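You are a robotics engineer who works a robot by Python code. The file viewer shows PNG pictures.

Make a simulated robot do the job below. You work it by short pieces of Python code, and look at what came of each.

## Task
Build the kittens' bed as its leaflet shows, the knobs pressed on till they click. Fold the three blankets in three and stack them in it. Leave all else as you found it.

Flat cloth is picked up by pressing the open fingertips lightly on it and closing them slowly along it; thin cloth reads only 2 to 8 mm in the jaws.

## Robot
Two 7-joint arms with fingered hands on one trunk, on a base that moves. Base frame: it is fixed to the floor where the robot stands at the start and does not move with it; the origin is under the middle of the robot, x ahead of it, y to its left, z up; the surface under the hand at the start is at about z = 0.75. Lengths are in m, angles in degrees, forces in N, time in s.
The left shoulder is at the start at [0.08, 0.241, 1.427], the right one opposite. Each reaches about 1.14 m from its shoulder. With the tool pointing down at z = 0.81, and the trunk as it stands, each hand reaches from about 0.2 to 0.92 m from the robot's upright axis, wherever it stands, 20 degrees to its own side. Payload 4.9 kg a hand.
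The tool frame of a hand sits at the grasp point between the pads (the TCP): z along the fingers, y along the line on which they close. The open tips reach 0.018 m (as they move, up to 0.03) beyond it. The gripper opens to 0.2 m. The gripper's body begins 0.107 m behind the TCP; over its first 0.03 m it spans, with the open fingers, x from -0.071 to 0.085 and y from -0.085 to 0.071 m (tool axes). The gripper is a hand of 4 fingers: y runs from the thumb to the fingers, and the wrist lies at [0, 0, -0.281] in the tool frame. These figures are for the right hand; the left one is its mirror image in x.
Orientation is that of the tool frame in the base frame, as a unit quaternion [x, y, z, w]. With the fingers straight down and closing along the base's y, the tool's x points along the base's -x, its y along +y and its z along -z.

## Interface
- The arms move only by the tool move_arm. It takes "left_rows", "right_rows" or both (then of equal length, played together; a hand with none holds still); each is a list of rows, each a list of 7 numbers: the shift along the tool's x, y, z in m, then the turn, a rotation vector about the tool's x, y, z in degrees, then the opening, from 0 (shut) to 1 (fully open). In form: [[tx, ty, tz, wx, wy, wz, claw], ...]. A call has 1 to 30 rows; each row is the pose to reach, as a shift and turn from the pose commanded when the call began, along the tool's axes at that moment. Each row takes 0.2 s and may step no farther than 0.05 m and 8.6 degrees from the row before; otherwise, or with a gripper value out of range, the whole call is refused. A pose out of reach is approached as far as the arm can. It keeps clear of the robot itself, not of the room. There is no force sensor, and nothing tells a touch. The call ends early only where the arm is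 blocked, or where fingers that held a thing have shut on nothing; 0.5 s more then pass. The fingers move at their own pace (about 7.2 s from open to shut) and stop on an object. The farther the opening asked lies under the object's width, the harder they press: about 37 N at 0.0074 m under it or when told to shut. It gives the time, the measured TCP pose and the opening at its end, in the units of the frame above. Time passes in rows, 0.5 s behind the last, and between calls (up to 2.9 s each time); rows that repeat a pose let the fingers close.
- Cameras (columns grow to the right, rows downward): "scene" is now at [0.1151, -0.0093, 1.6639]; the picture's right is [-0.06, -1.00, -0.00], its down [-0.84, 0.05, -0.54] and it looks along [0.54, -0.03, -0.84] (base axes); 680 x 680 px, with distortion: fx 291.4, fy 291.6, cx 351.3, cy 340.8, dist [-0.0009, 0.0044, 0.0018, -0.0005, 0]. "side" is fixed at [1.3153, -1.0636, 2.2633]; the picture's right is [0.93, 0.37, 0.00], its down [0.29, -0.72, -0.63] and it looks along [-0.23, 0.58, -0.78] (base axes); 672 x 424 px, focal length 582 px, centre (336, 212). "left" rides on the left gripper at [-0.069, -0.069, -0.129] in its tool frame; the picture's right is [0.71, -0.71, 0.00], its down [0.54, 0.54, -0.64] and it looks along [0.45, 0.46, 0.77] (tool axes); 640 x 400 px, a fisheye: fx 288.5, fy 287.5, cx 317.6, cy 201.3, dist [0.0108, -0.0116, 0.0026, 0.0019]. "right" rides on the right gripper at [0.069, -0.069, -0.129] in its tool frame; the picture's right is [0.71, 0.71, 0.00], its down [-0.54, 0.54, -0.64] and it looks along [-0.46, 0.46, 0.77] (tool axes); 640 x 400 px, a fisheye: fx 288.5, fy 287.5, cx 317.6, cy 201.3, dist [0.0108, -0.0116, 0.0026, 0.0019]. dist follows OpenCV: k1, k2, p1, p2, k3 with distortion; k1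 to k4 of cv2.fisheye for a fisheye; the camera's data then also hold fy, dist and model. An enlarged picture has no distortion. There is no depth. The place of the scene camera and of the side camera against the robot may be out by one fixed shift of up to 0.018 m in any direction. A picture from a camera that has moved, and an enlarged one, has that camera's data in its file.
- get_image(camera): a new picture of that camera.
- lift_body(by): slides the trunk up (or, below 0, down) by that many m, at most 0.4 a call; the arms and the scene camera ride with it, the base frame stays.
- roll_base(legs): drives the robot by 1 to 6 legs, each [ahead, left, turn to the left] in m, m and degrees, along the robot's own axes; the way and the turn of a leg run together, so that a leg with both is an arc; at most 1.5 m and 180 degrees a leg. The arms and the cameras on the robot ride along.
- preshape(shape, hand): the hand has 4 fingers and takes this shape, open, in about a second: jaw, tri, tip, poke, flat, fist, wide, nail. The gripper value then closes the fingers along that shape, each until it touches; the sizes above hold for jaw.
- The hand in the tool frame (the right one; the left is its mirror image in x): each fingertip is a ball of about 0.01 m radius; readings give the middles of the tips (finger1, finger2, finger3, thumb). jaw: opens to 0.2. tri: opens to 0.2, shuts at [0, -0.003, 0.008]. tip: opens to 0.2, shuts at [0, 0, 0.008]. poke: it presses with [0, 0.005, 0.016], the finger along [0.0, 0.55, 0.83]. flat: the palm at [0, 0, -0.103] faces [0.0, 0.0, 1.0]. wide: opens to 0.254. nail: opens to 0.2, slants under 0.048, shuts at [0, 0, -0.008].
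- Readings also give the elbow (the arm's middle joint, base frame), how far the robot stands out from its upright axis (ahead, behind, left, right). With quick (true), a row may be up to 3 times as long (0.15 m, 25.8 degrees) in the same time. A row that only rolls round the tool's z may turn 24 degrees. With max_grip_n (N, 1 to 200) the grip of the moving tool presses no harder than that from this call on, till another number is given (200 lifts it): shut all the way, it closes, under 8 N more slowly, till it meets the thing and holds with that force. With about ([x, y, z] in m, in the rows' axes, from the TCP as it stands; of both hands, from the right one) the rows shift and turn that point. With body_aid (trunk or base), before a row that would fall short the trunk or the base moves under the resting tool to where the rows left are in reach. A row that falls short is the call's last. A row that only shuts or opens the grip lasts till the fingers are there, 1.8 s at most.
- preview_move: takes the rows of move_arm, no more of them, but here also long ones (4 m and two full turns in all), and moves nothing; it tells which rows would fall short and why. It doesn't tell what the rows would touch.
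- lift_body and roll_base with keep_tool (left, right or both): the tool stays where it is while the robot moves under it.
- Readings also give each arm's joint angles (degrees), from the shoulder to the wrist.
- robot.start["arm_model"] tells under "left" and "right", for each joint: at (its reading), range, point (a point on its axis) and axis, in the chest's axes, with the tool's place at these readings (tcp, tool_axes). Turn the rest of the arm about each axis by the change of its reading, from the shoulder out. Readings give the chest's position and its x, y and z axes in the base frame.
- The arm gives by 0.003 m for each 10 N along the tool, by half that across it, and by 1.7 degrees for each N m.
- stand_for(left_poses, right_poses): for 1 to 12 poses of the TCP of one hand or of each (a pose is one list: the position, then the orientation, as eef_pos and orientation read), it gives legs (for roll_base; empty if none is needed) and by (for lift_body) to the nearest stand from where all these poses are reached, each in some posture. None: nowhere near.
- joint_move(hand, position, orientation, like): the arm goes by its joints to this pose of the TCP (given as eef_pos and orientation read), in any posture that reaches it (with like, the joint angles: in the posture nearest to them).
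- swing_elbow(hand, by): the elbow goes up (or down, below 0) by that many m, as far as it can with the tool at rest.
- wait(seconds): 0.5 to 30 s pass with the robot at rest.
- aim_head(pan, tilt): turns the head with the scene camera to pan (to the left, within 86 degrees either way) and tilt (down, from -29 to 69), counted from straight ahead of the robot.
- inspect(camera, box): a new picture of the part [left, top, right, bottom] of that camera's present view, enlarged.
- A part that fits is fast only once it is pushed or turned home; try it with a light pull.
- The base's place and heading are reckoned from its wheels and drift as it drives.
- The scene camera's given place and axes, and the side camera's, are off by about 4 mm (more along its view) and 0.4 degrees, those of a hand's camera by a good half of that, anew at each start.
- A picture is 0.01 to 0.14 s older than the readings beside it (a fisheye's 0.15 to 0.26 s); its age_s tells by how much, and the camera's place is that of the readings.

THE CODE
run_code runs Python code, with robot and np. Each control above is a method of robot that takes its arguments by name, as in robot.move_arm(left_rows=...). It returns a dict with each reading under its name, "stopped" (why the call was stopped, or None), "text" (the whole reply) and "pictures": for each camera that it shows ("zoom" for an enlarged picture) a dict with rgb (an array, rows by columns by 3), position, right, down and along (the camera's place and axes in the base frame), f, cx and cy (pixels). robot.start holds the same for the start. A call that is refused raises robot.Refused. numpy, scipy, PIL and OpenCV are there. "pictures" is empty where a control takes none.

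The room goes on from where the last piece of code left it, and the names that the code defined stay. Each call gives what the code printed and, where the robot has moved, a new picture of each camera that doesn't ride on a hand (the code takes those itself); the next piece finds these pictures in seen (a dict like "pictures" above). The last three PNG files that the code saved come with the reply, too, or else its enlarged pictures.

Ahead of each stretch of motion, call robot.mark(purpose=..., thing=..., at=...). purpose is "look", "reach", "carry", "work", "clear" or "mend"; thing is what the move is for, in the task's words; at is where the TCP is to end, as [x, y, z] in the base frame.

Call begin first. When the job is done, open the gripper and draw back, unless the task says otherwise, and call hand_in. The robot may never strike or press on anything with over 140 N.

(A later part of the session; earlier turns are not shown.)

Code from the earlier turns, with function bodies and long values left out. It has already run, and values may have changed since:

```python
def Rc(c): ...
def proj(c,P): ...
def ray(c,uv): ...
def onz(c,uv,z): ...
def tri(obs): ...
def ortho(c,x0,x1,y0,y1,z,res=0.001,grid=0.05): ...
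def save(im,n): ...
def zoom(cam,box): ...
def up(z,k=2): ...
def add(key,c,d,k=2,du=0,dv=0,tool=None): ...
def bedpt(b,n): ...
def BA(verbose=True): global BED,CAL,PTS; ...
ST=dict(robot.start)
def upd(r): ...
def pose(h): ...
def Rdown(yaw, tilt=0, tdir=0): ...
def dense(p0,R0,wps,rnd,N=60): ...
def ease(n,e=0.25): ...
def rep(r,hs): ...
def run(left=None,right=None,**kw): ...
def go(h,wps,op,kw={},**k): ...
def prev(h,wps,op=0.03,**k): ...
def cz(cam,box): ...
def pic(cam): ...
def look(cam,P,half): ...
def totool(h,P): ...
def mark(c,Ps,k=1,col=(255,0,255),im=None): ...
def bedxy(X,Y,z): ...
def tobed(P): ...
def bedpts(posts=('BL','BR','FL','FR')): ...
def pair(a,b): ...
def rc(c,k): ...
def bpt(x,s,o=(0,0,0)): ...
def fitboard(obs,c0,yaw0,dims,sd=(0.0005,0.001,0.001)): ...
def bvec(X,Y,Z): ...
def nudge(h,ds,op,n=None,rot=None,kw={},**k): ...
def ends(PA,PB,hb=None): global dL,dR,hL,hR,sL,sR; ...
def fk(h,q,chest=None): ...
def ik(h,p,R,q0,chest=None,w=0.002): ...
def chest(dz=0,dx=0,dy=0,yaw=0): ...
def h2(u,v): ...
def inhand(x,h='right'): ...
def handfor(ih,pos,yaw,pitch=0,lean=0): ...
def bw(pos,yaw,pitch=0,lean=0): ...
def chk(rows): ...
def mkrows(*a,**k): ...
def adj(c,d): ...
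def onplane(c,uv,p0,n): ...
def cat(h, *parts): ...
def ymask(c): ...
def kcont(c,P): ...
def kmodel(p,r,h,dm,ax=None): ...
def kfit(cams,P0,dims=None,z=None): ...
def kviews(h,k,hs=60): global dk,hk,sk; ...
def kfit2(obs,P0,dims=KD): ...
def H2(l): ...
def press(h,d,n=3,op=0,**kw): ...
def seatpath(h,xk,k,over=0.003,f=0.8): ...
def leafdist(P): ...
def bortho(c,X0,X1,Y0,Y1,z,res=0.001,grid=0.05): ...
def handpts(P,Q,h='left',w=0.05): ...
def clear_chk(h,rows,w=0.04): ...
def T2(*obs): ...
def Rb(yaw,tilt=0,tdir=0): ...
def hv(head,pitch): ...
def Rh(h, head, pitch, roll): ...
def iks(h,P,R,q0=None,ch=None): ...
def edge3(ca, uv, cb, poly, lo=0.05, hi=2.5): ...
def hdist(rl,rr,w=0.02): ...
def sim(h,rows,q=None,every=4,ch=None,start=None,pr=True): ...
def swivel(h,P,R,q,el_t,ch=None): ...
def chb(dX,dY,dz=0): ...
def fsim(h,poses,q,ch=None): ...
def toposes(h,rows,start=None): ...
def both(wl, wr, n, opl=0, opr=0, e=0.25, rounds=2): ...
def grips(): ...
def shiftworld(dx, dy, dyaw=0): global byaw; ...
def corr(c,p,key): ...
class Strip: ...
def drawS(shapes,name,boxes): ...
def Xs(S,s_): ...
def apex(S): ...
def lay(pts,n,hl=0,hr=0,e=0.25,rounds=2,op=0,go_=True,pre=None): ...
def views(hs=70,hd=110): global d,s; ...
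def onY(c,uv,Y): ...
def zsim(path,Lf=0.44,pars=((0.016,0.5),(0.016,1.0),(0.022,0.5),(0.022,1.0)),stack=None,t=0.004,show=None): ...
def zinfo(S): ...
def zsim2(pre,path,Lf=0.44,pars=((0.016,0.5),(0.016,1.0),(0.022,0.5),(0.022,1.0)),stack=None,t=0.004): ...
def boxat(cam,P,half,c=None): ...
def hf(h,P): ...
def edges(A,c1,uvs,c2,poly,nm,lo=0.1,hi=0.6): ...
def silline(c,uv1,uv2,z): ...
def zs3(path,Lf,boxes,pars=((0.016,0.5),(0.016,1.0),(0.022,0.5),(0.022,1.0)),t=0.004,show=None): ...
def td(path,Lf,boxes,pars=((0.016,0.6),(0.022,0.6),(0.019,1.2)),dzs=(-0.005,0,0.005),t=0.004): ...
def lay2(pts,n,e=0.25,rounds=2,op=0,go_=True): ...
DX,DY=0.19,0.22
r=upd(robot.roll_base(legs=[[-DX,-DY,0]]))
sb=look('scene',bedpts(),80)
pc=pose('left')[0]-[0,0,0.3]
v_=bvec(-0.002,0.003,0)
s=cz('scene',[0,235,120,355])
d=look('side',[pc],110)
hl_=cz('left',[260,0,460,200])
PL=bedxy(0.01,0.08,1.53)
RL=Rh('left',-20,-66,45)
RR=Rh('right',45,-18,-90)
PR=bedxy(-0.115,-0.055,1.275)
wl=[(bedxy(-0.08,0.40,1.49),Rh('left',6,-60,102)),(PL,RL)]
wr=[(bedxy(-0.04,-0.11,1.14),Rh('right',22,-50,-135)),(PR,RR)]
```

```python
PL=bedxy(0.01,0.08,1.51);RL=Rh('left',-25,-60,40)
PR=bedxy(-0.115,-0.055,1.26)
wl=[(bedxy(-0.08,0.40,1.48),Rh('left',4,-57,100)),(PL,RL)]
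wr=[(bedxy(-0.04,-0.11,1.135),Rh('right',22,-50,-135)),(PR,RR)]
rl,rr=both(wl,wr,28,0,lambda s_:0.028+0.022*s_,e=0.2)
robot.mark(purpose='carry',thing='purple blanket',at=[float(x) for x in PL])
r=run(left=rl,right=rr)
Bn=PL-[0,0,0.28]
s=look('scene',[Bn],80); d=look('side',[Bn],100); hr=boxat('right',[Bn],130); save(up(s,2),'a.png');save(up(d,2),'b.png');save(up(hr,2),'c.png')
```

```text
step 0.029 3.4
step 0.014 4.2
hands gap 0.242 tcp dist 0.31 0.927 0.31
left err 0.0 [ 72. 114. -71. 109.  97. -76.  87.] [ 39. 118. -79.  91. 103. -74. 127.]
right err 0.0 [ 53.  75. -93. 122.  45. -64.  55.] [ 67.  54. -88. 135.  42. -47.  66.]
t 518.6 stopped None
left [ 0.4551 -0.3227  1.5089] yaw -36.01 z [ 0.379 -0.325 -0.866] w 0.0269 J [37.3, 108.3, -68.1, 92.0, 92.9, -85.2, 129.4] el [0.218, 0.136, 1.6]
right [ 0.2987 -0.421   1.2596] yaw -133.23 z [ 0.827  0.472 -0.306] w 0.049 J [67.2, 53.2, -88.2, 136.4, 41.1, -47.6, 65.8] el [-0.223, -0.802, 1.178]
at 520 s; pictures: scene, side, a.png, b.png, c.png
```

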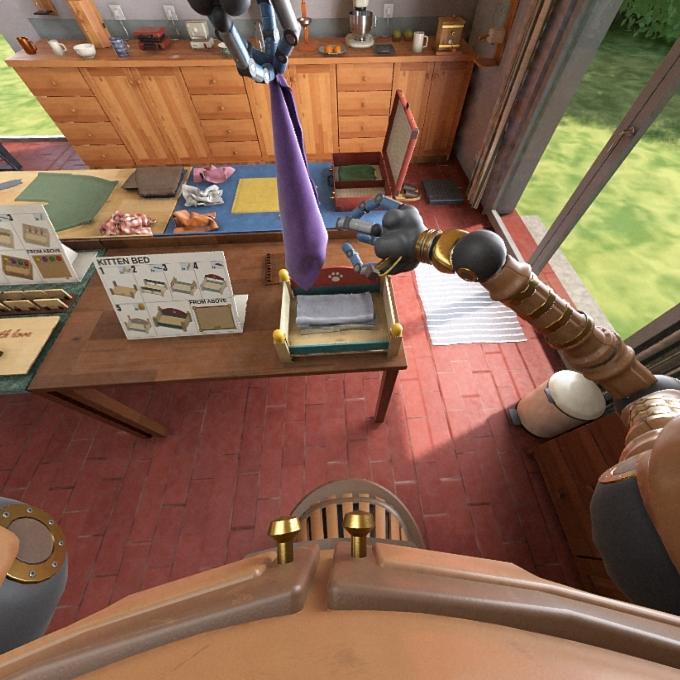

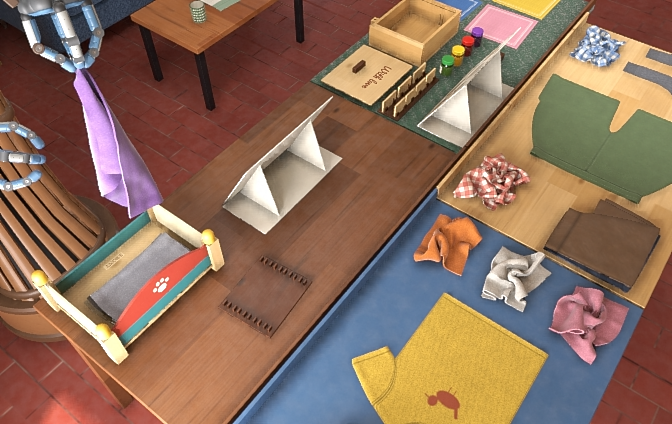

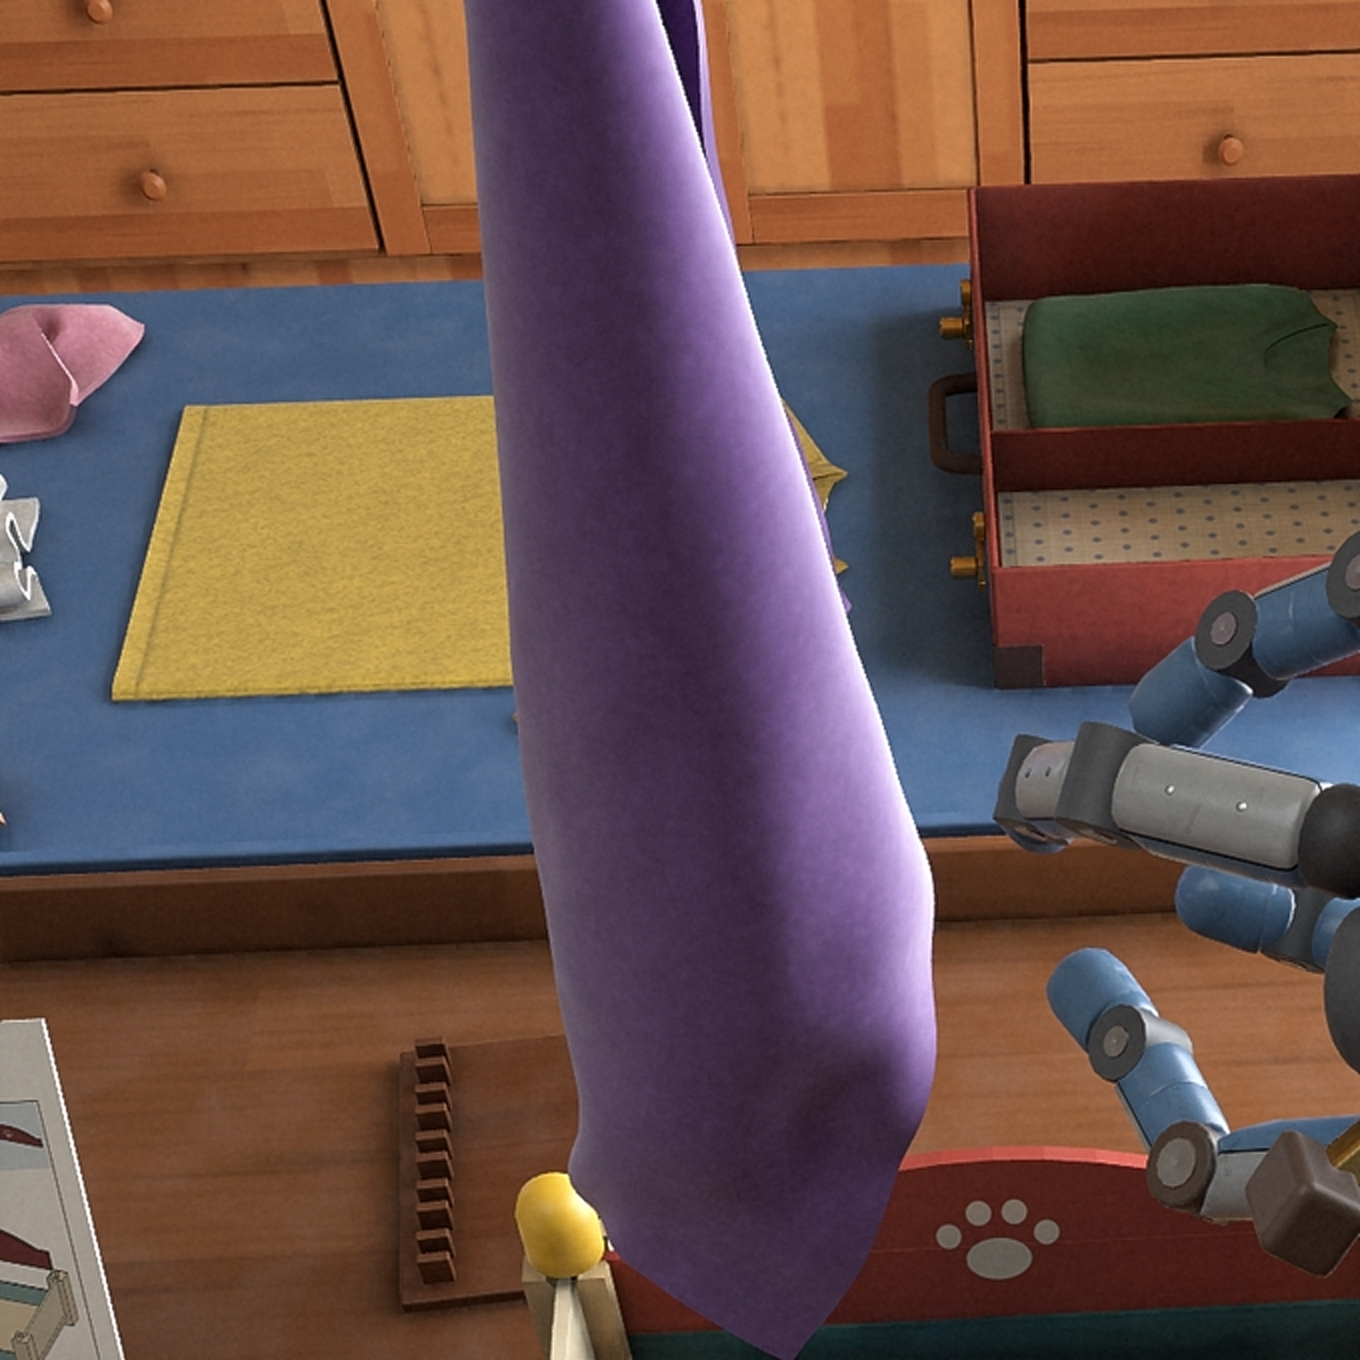

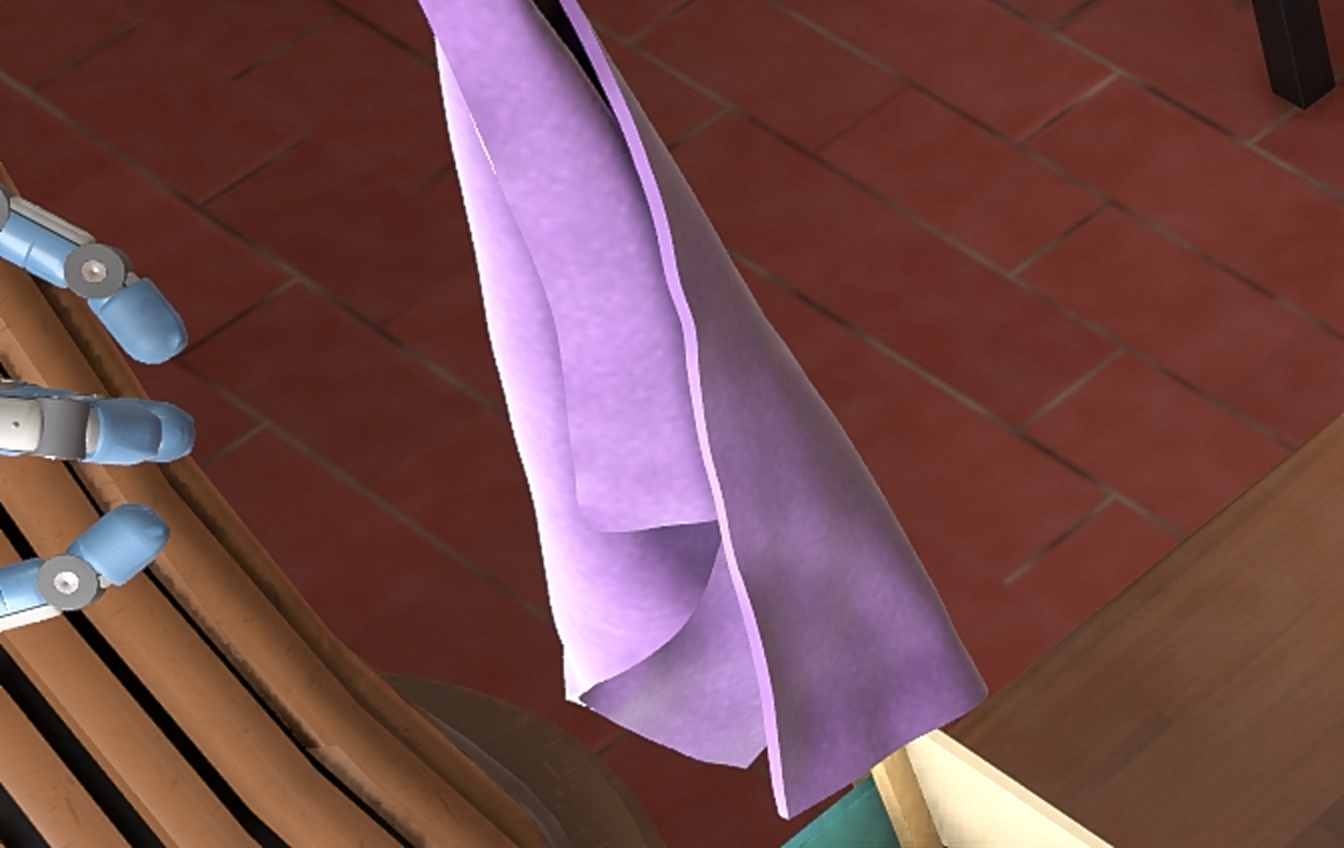

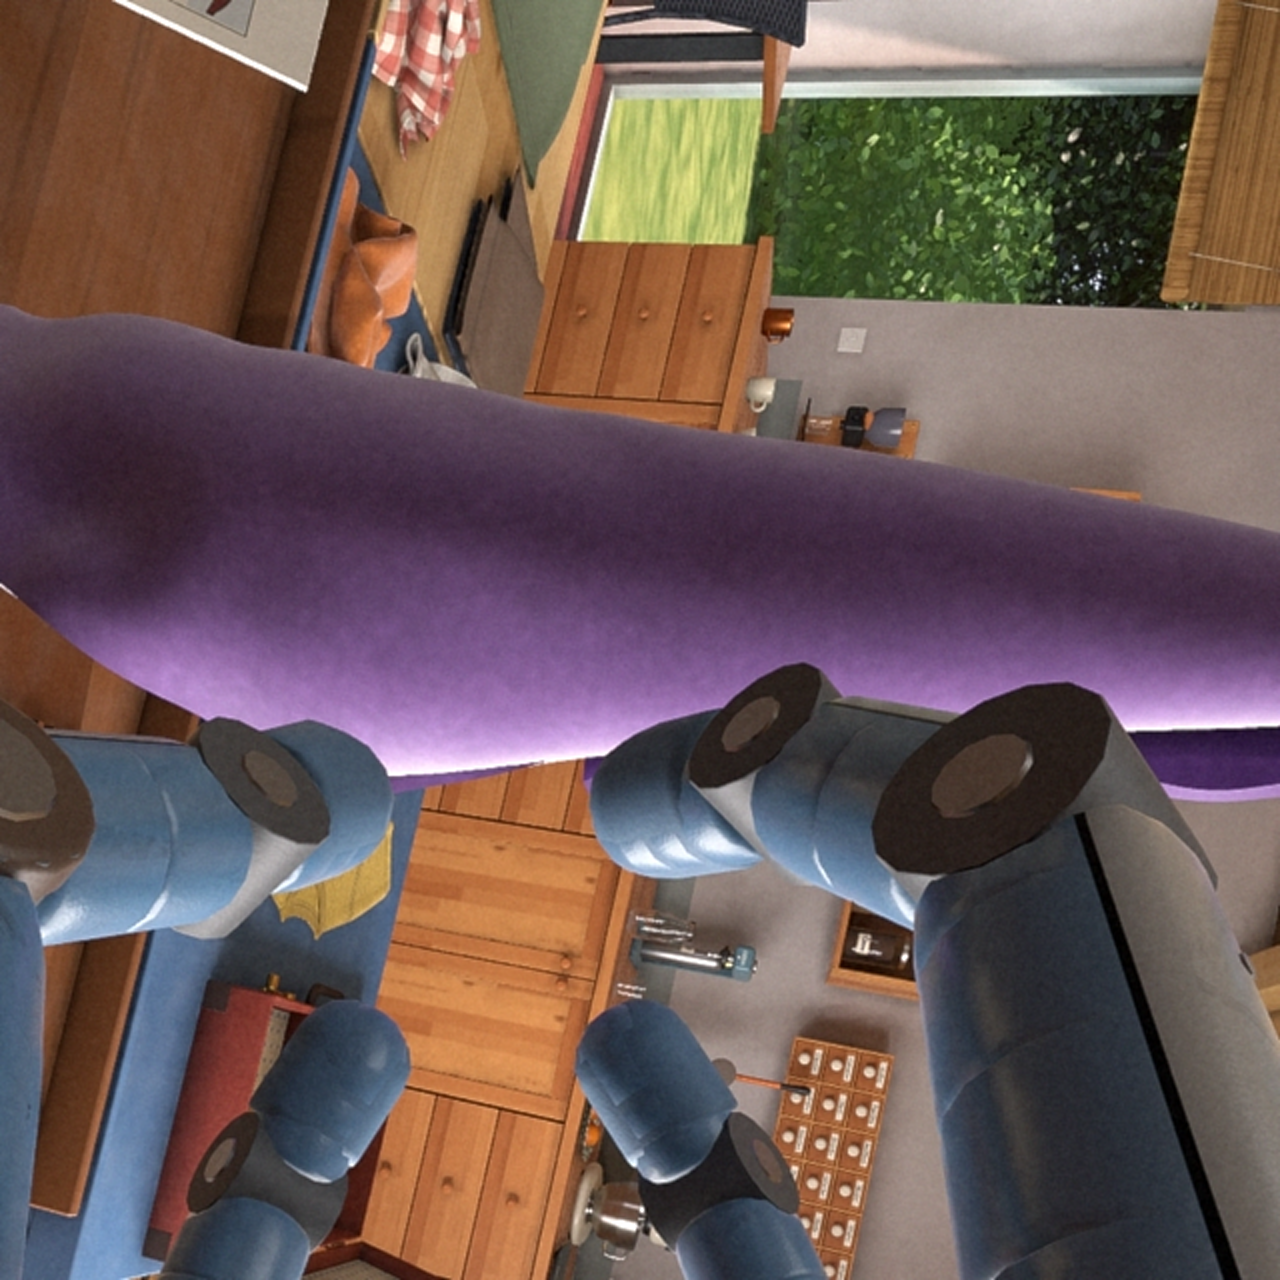

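```python
s=look('scene',[Bn+[0,0,0.06]],70); d=look('side',[Bn+[0,0,0.08]],90); hr=boxat('right',[Bn+[0,0,0.07]],150); save(up(s,2),'a.png');save(up(d,2),'b.png');save(up(hr,2),'c.png')
```

```text
at 521 s; pictures: a.png, b.png, c.png
```

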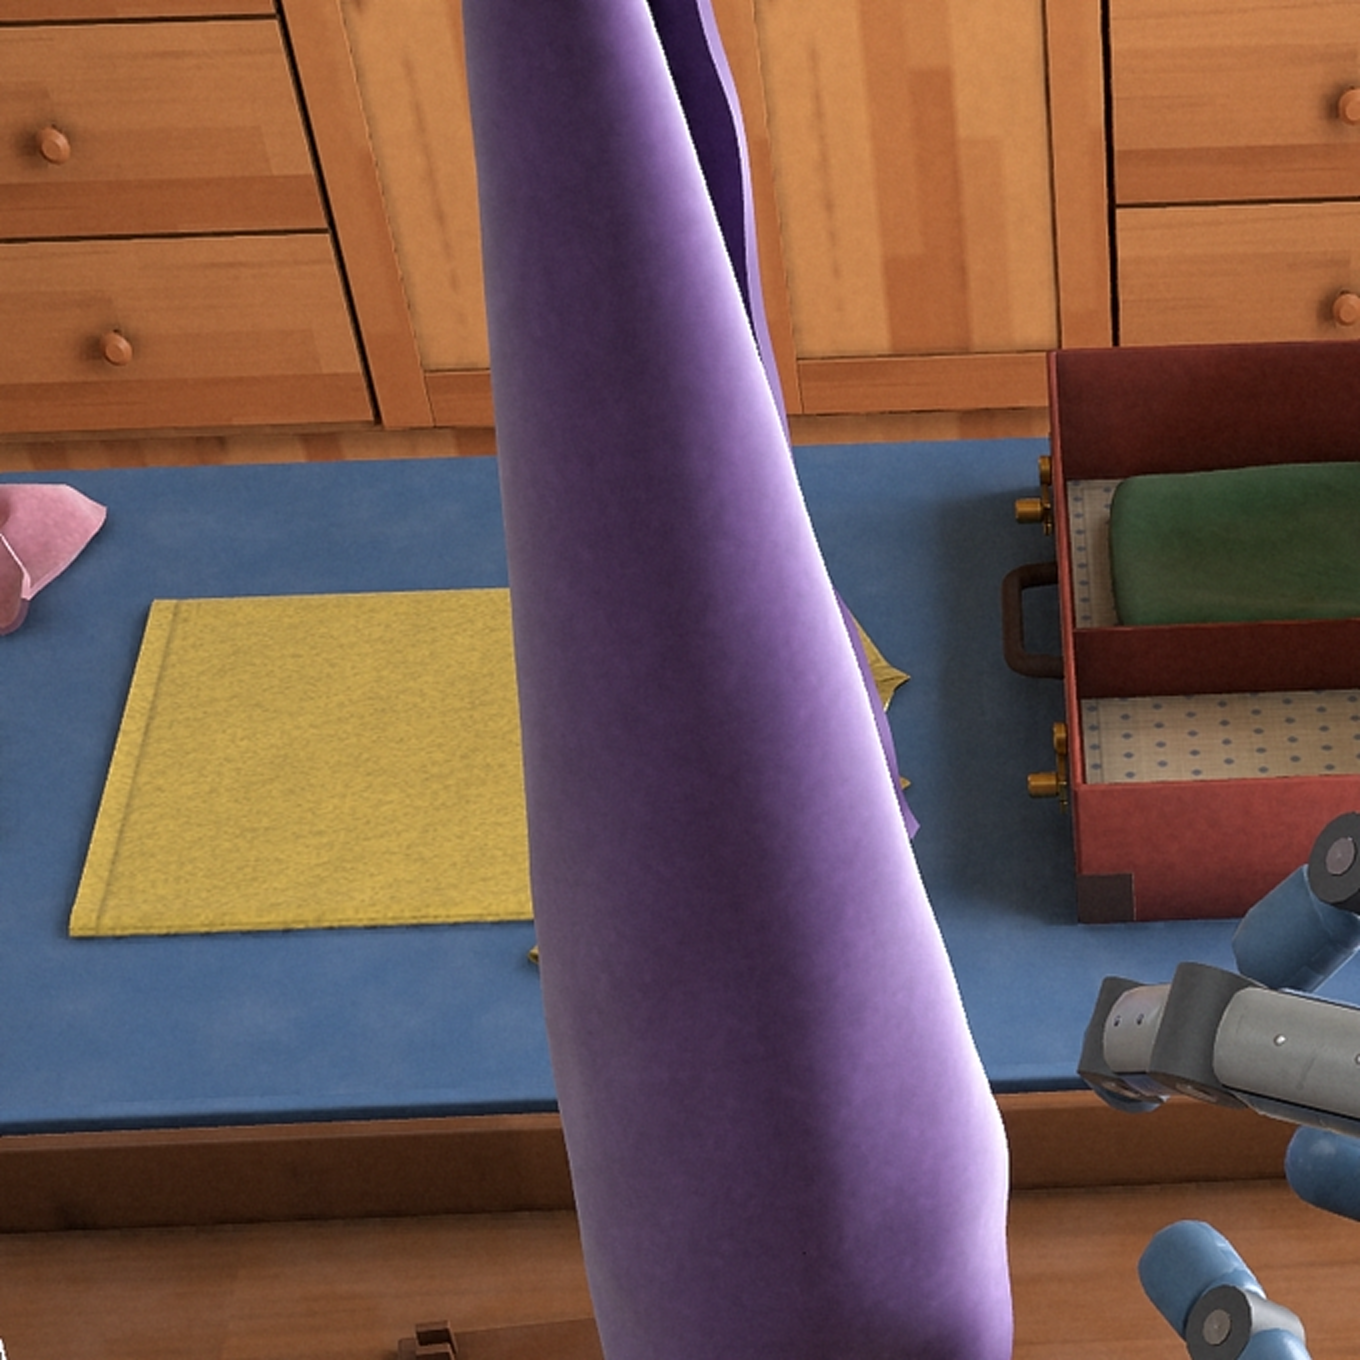

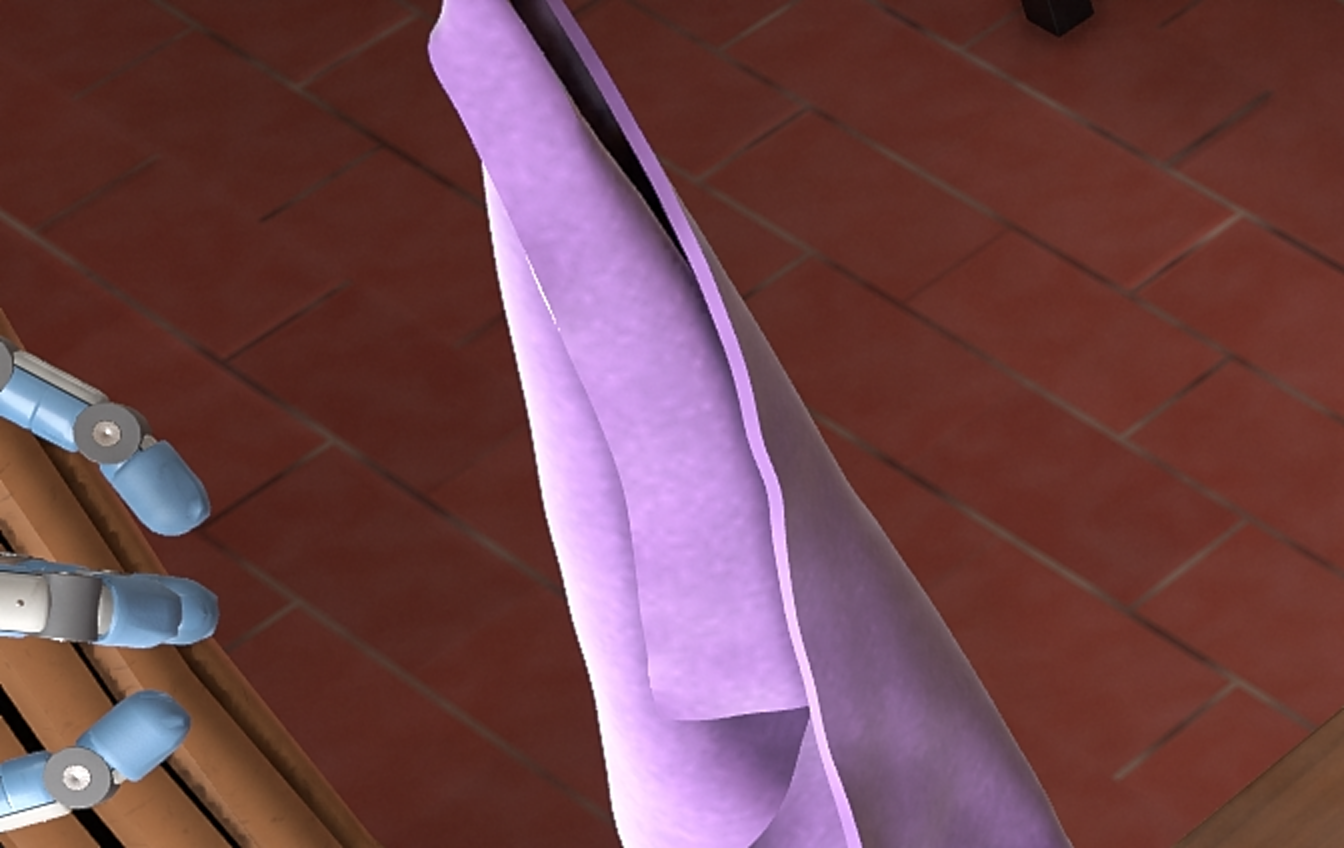

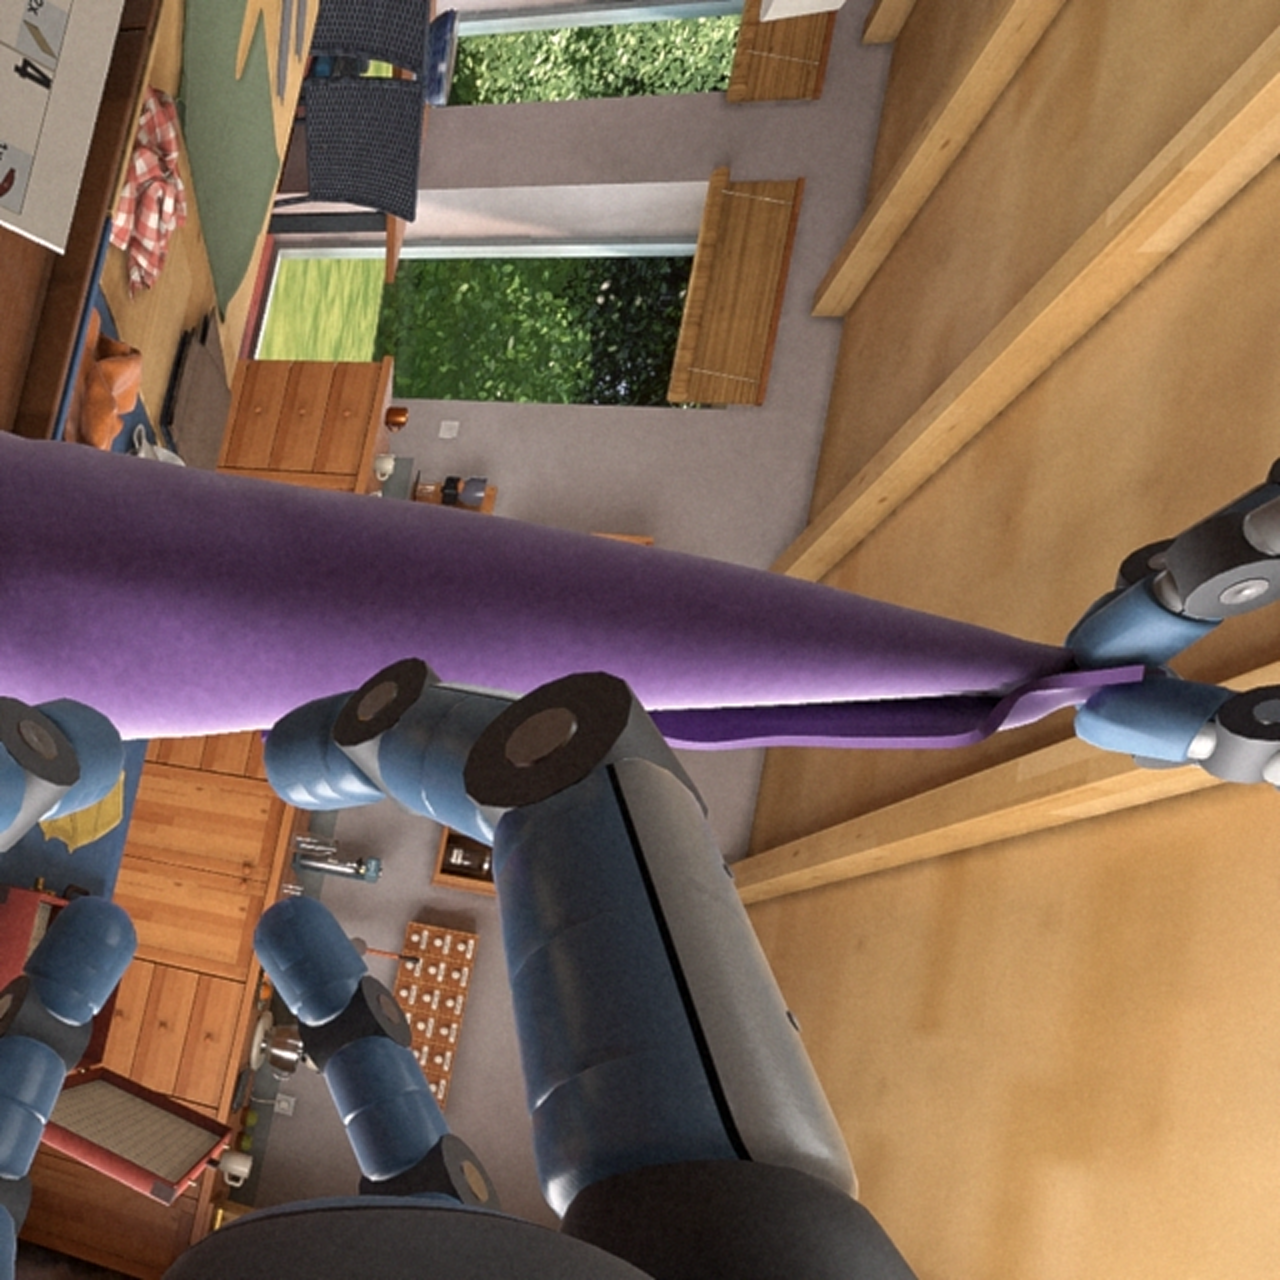

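```python
s0=robot.get_image(camera='scene')['pictures']['scene'];d0=robot.get_image(camera='side')['pictures']['side'];r0=robot.get_image(camera='right')['pictures']['right']
from PIL import Image
Image.fromarray(s0['rgb']).resize((1360,1360),Image.LANCZOS).save('a.png');Image.fromarray(d0['rgb']).resize((1344,848),Image.LANCZOS).save('b.png');Image.fromarray(r0['rgb']).resize((1280,800),Image.LANCZOS).save('c.png')
for h in('left','right'):print(h,tobed(pose(h)[0]))
print(tobed(np.array(s0['position'])),tobed(np.array(d0['position'])),tobed(np.array(r0['position'])))
```

```text
left [[0.0107552  0.08263169 1.5089    ]]
right [[-0.11424546 -0.05337818  1.2596    ]]
[[-0.657512   -0.00780547  1.6821    ]] [[ 1.03564843 -0.40555122  2.2633    ]] [[-0.27079719 -0.07112233  1.2993    ]]
at 521 s; pictures: a.png, b.png, c.png
```

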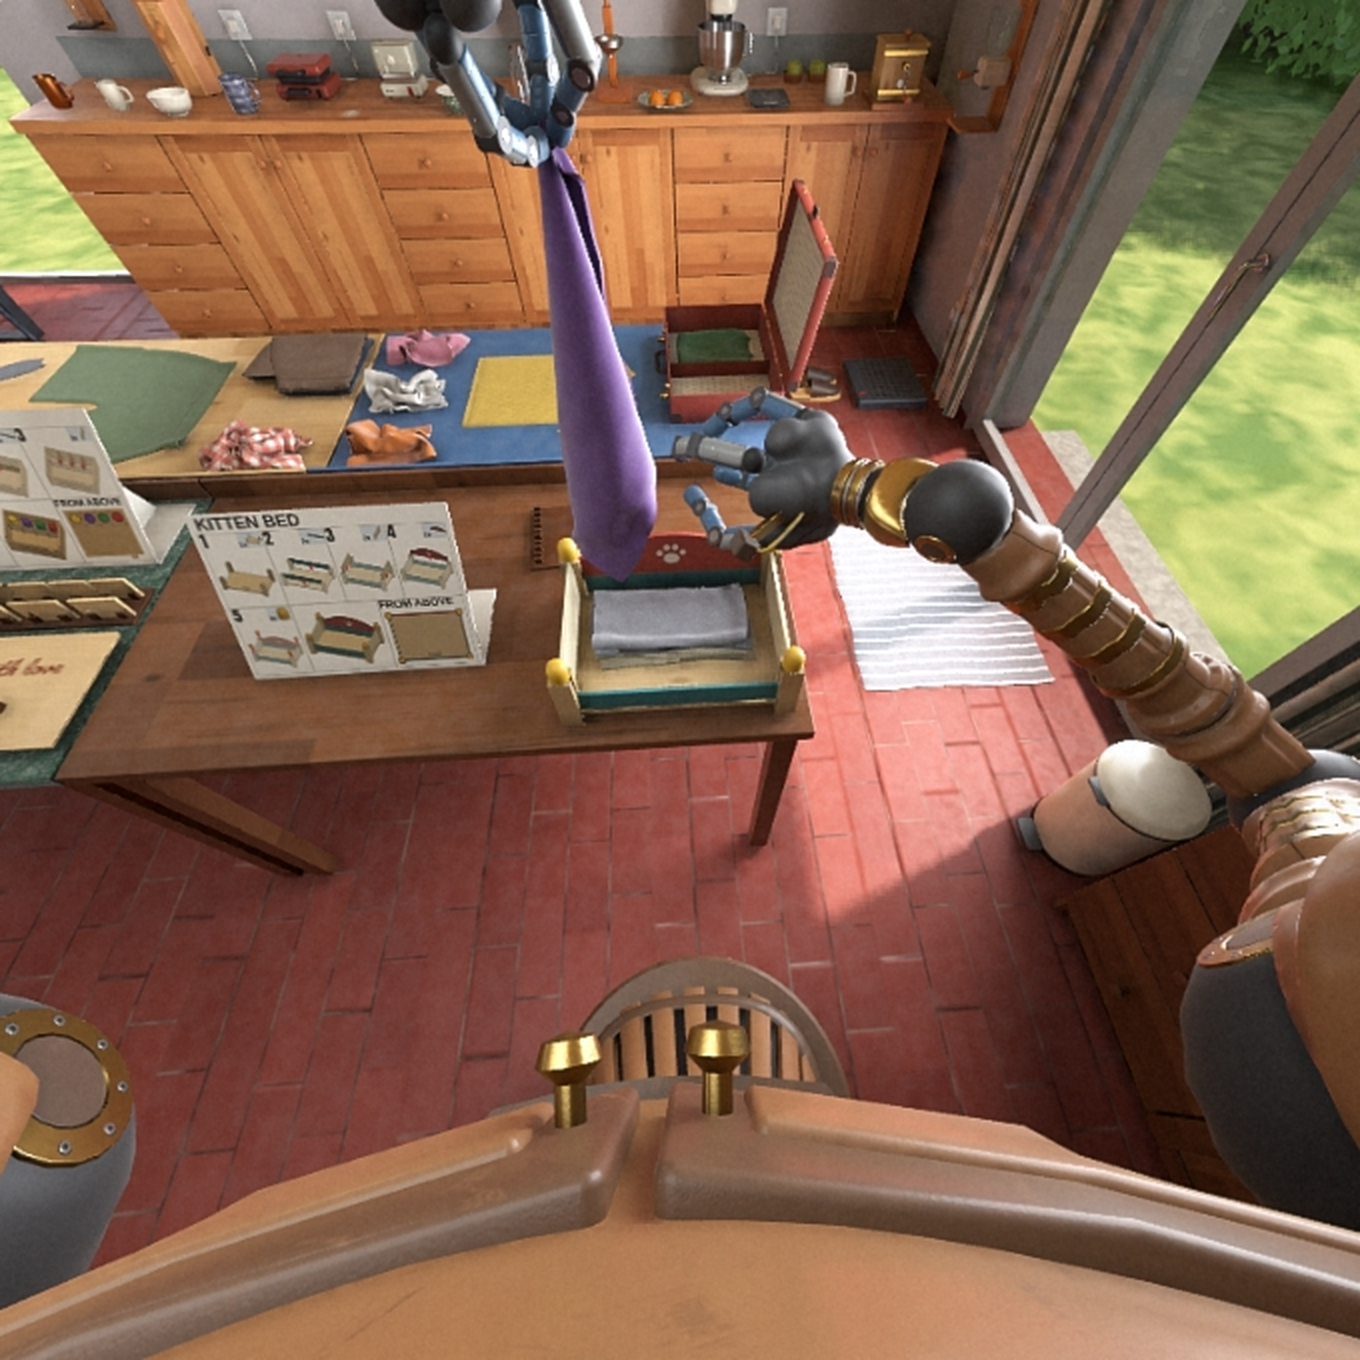

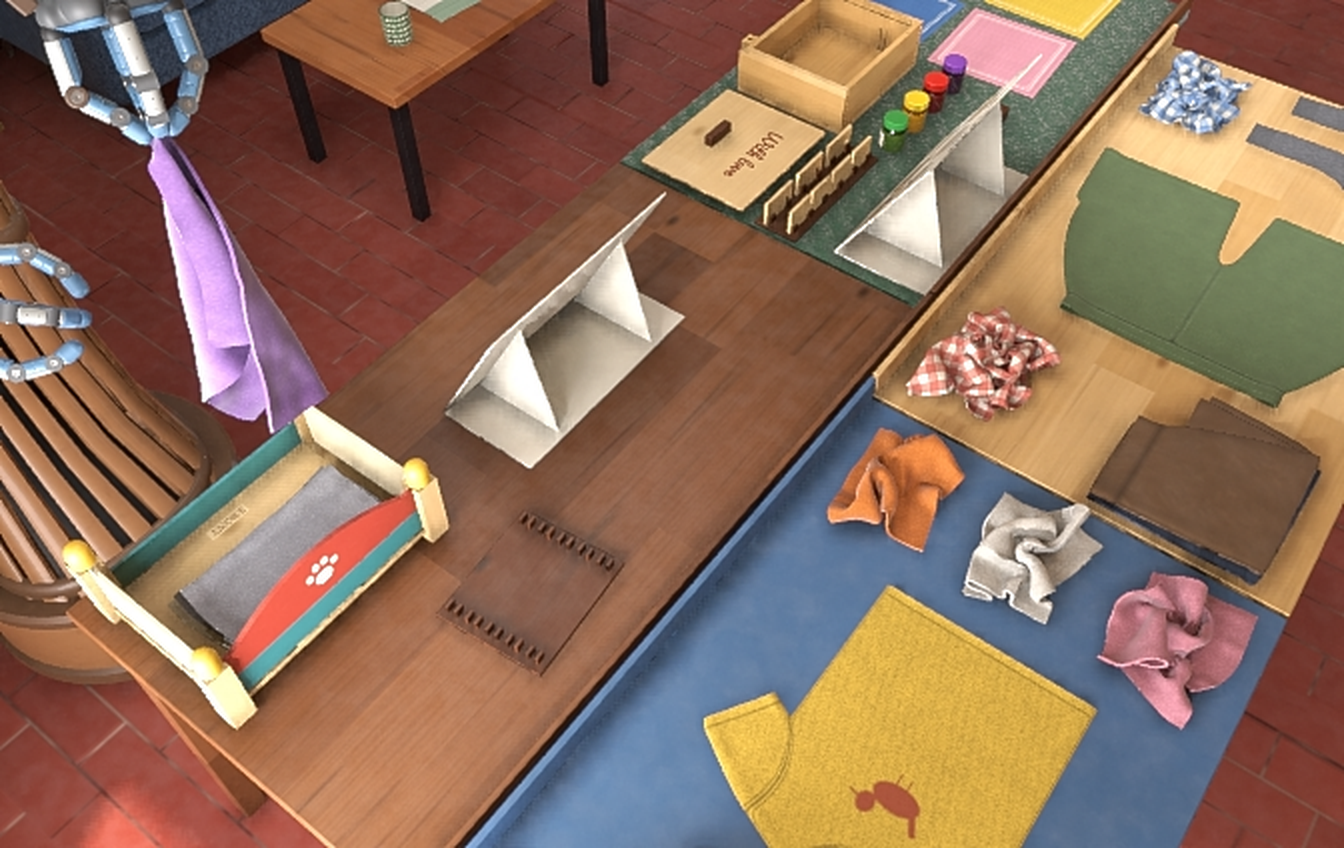

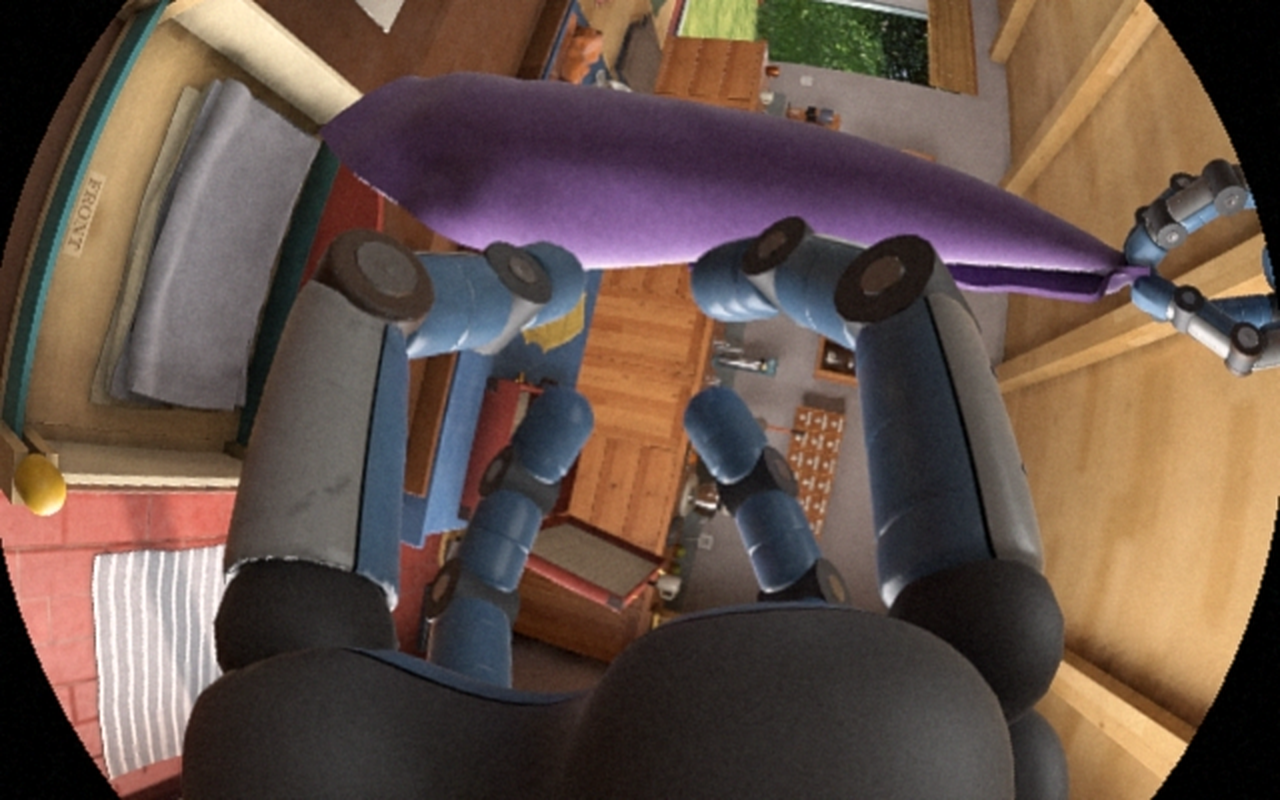

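```python
s_old,d_old,hr_old=s,d,hr
s=look('scene',[bedxy(0.0,0.06,1.27)],120); d=look('side',[bedxy(0.01,0.07,1.27)],130)
save(up(s,2),'a.png');save(up(d,2),'b.png');save(up(d_old,2),'c.png')
```

```text
at 521 s; pictures: a.png, b.png, c.png
```

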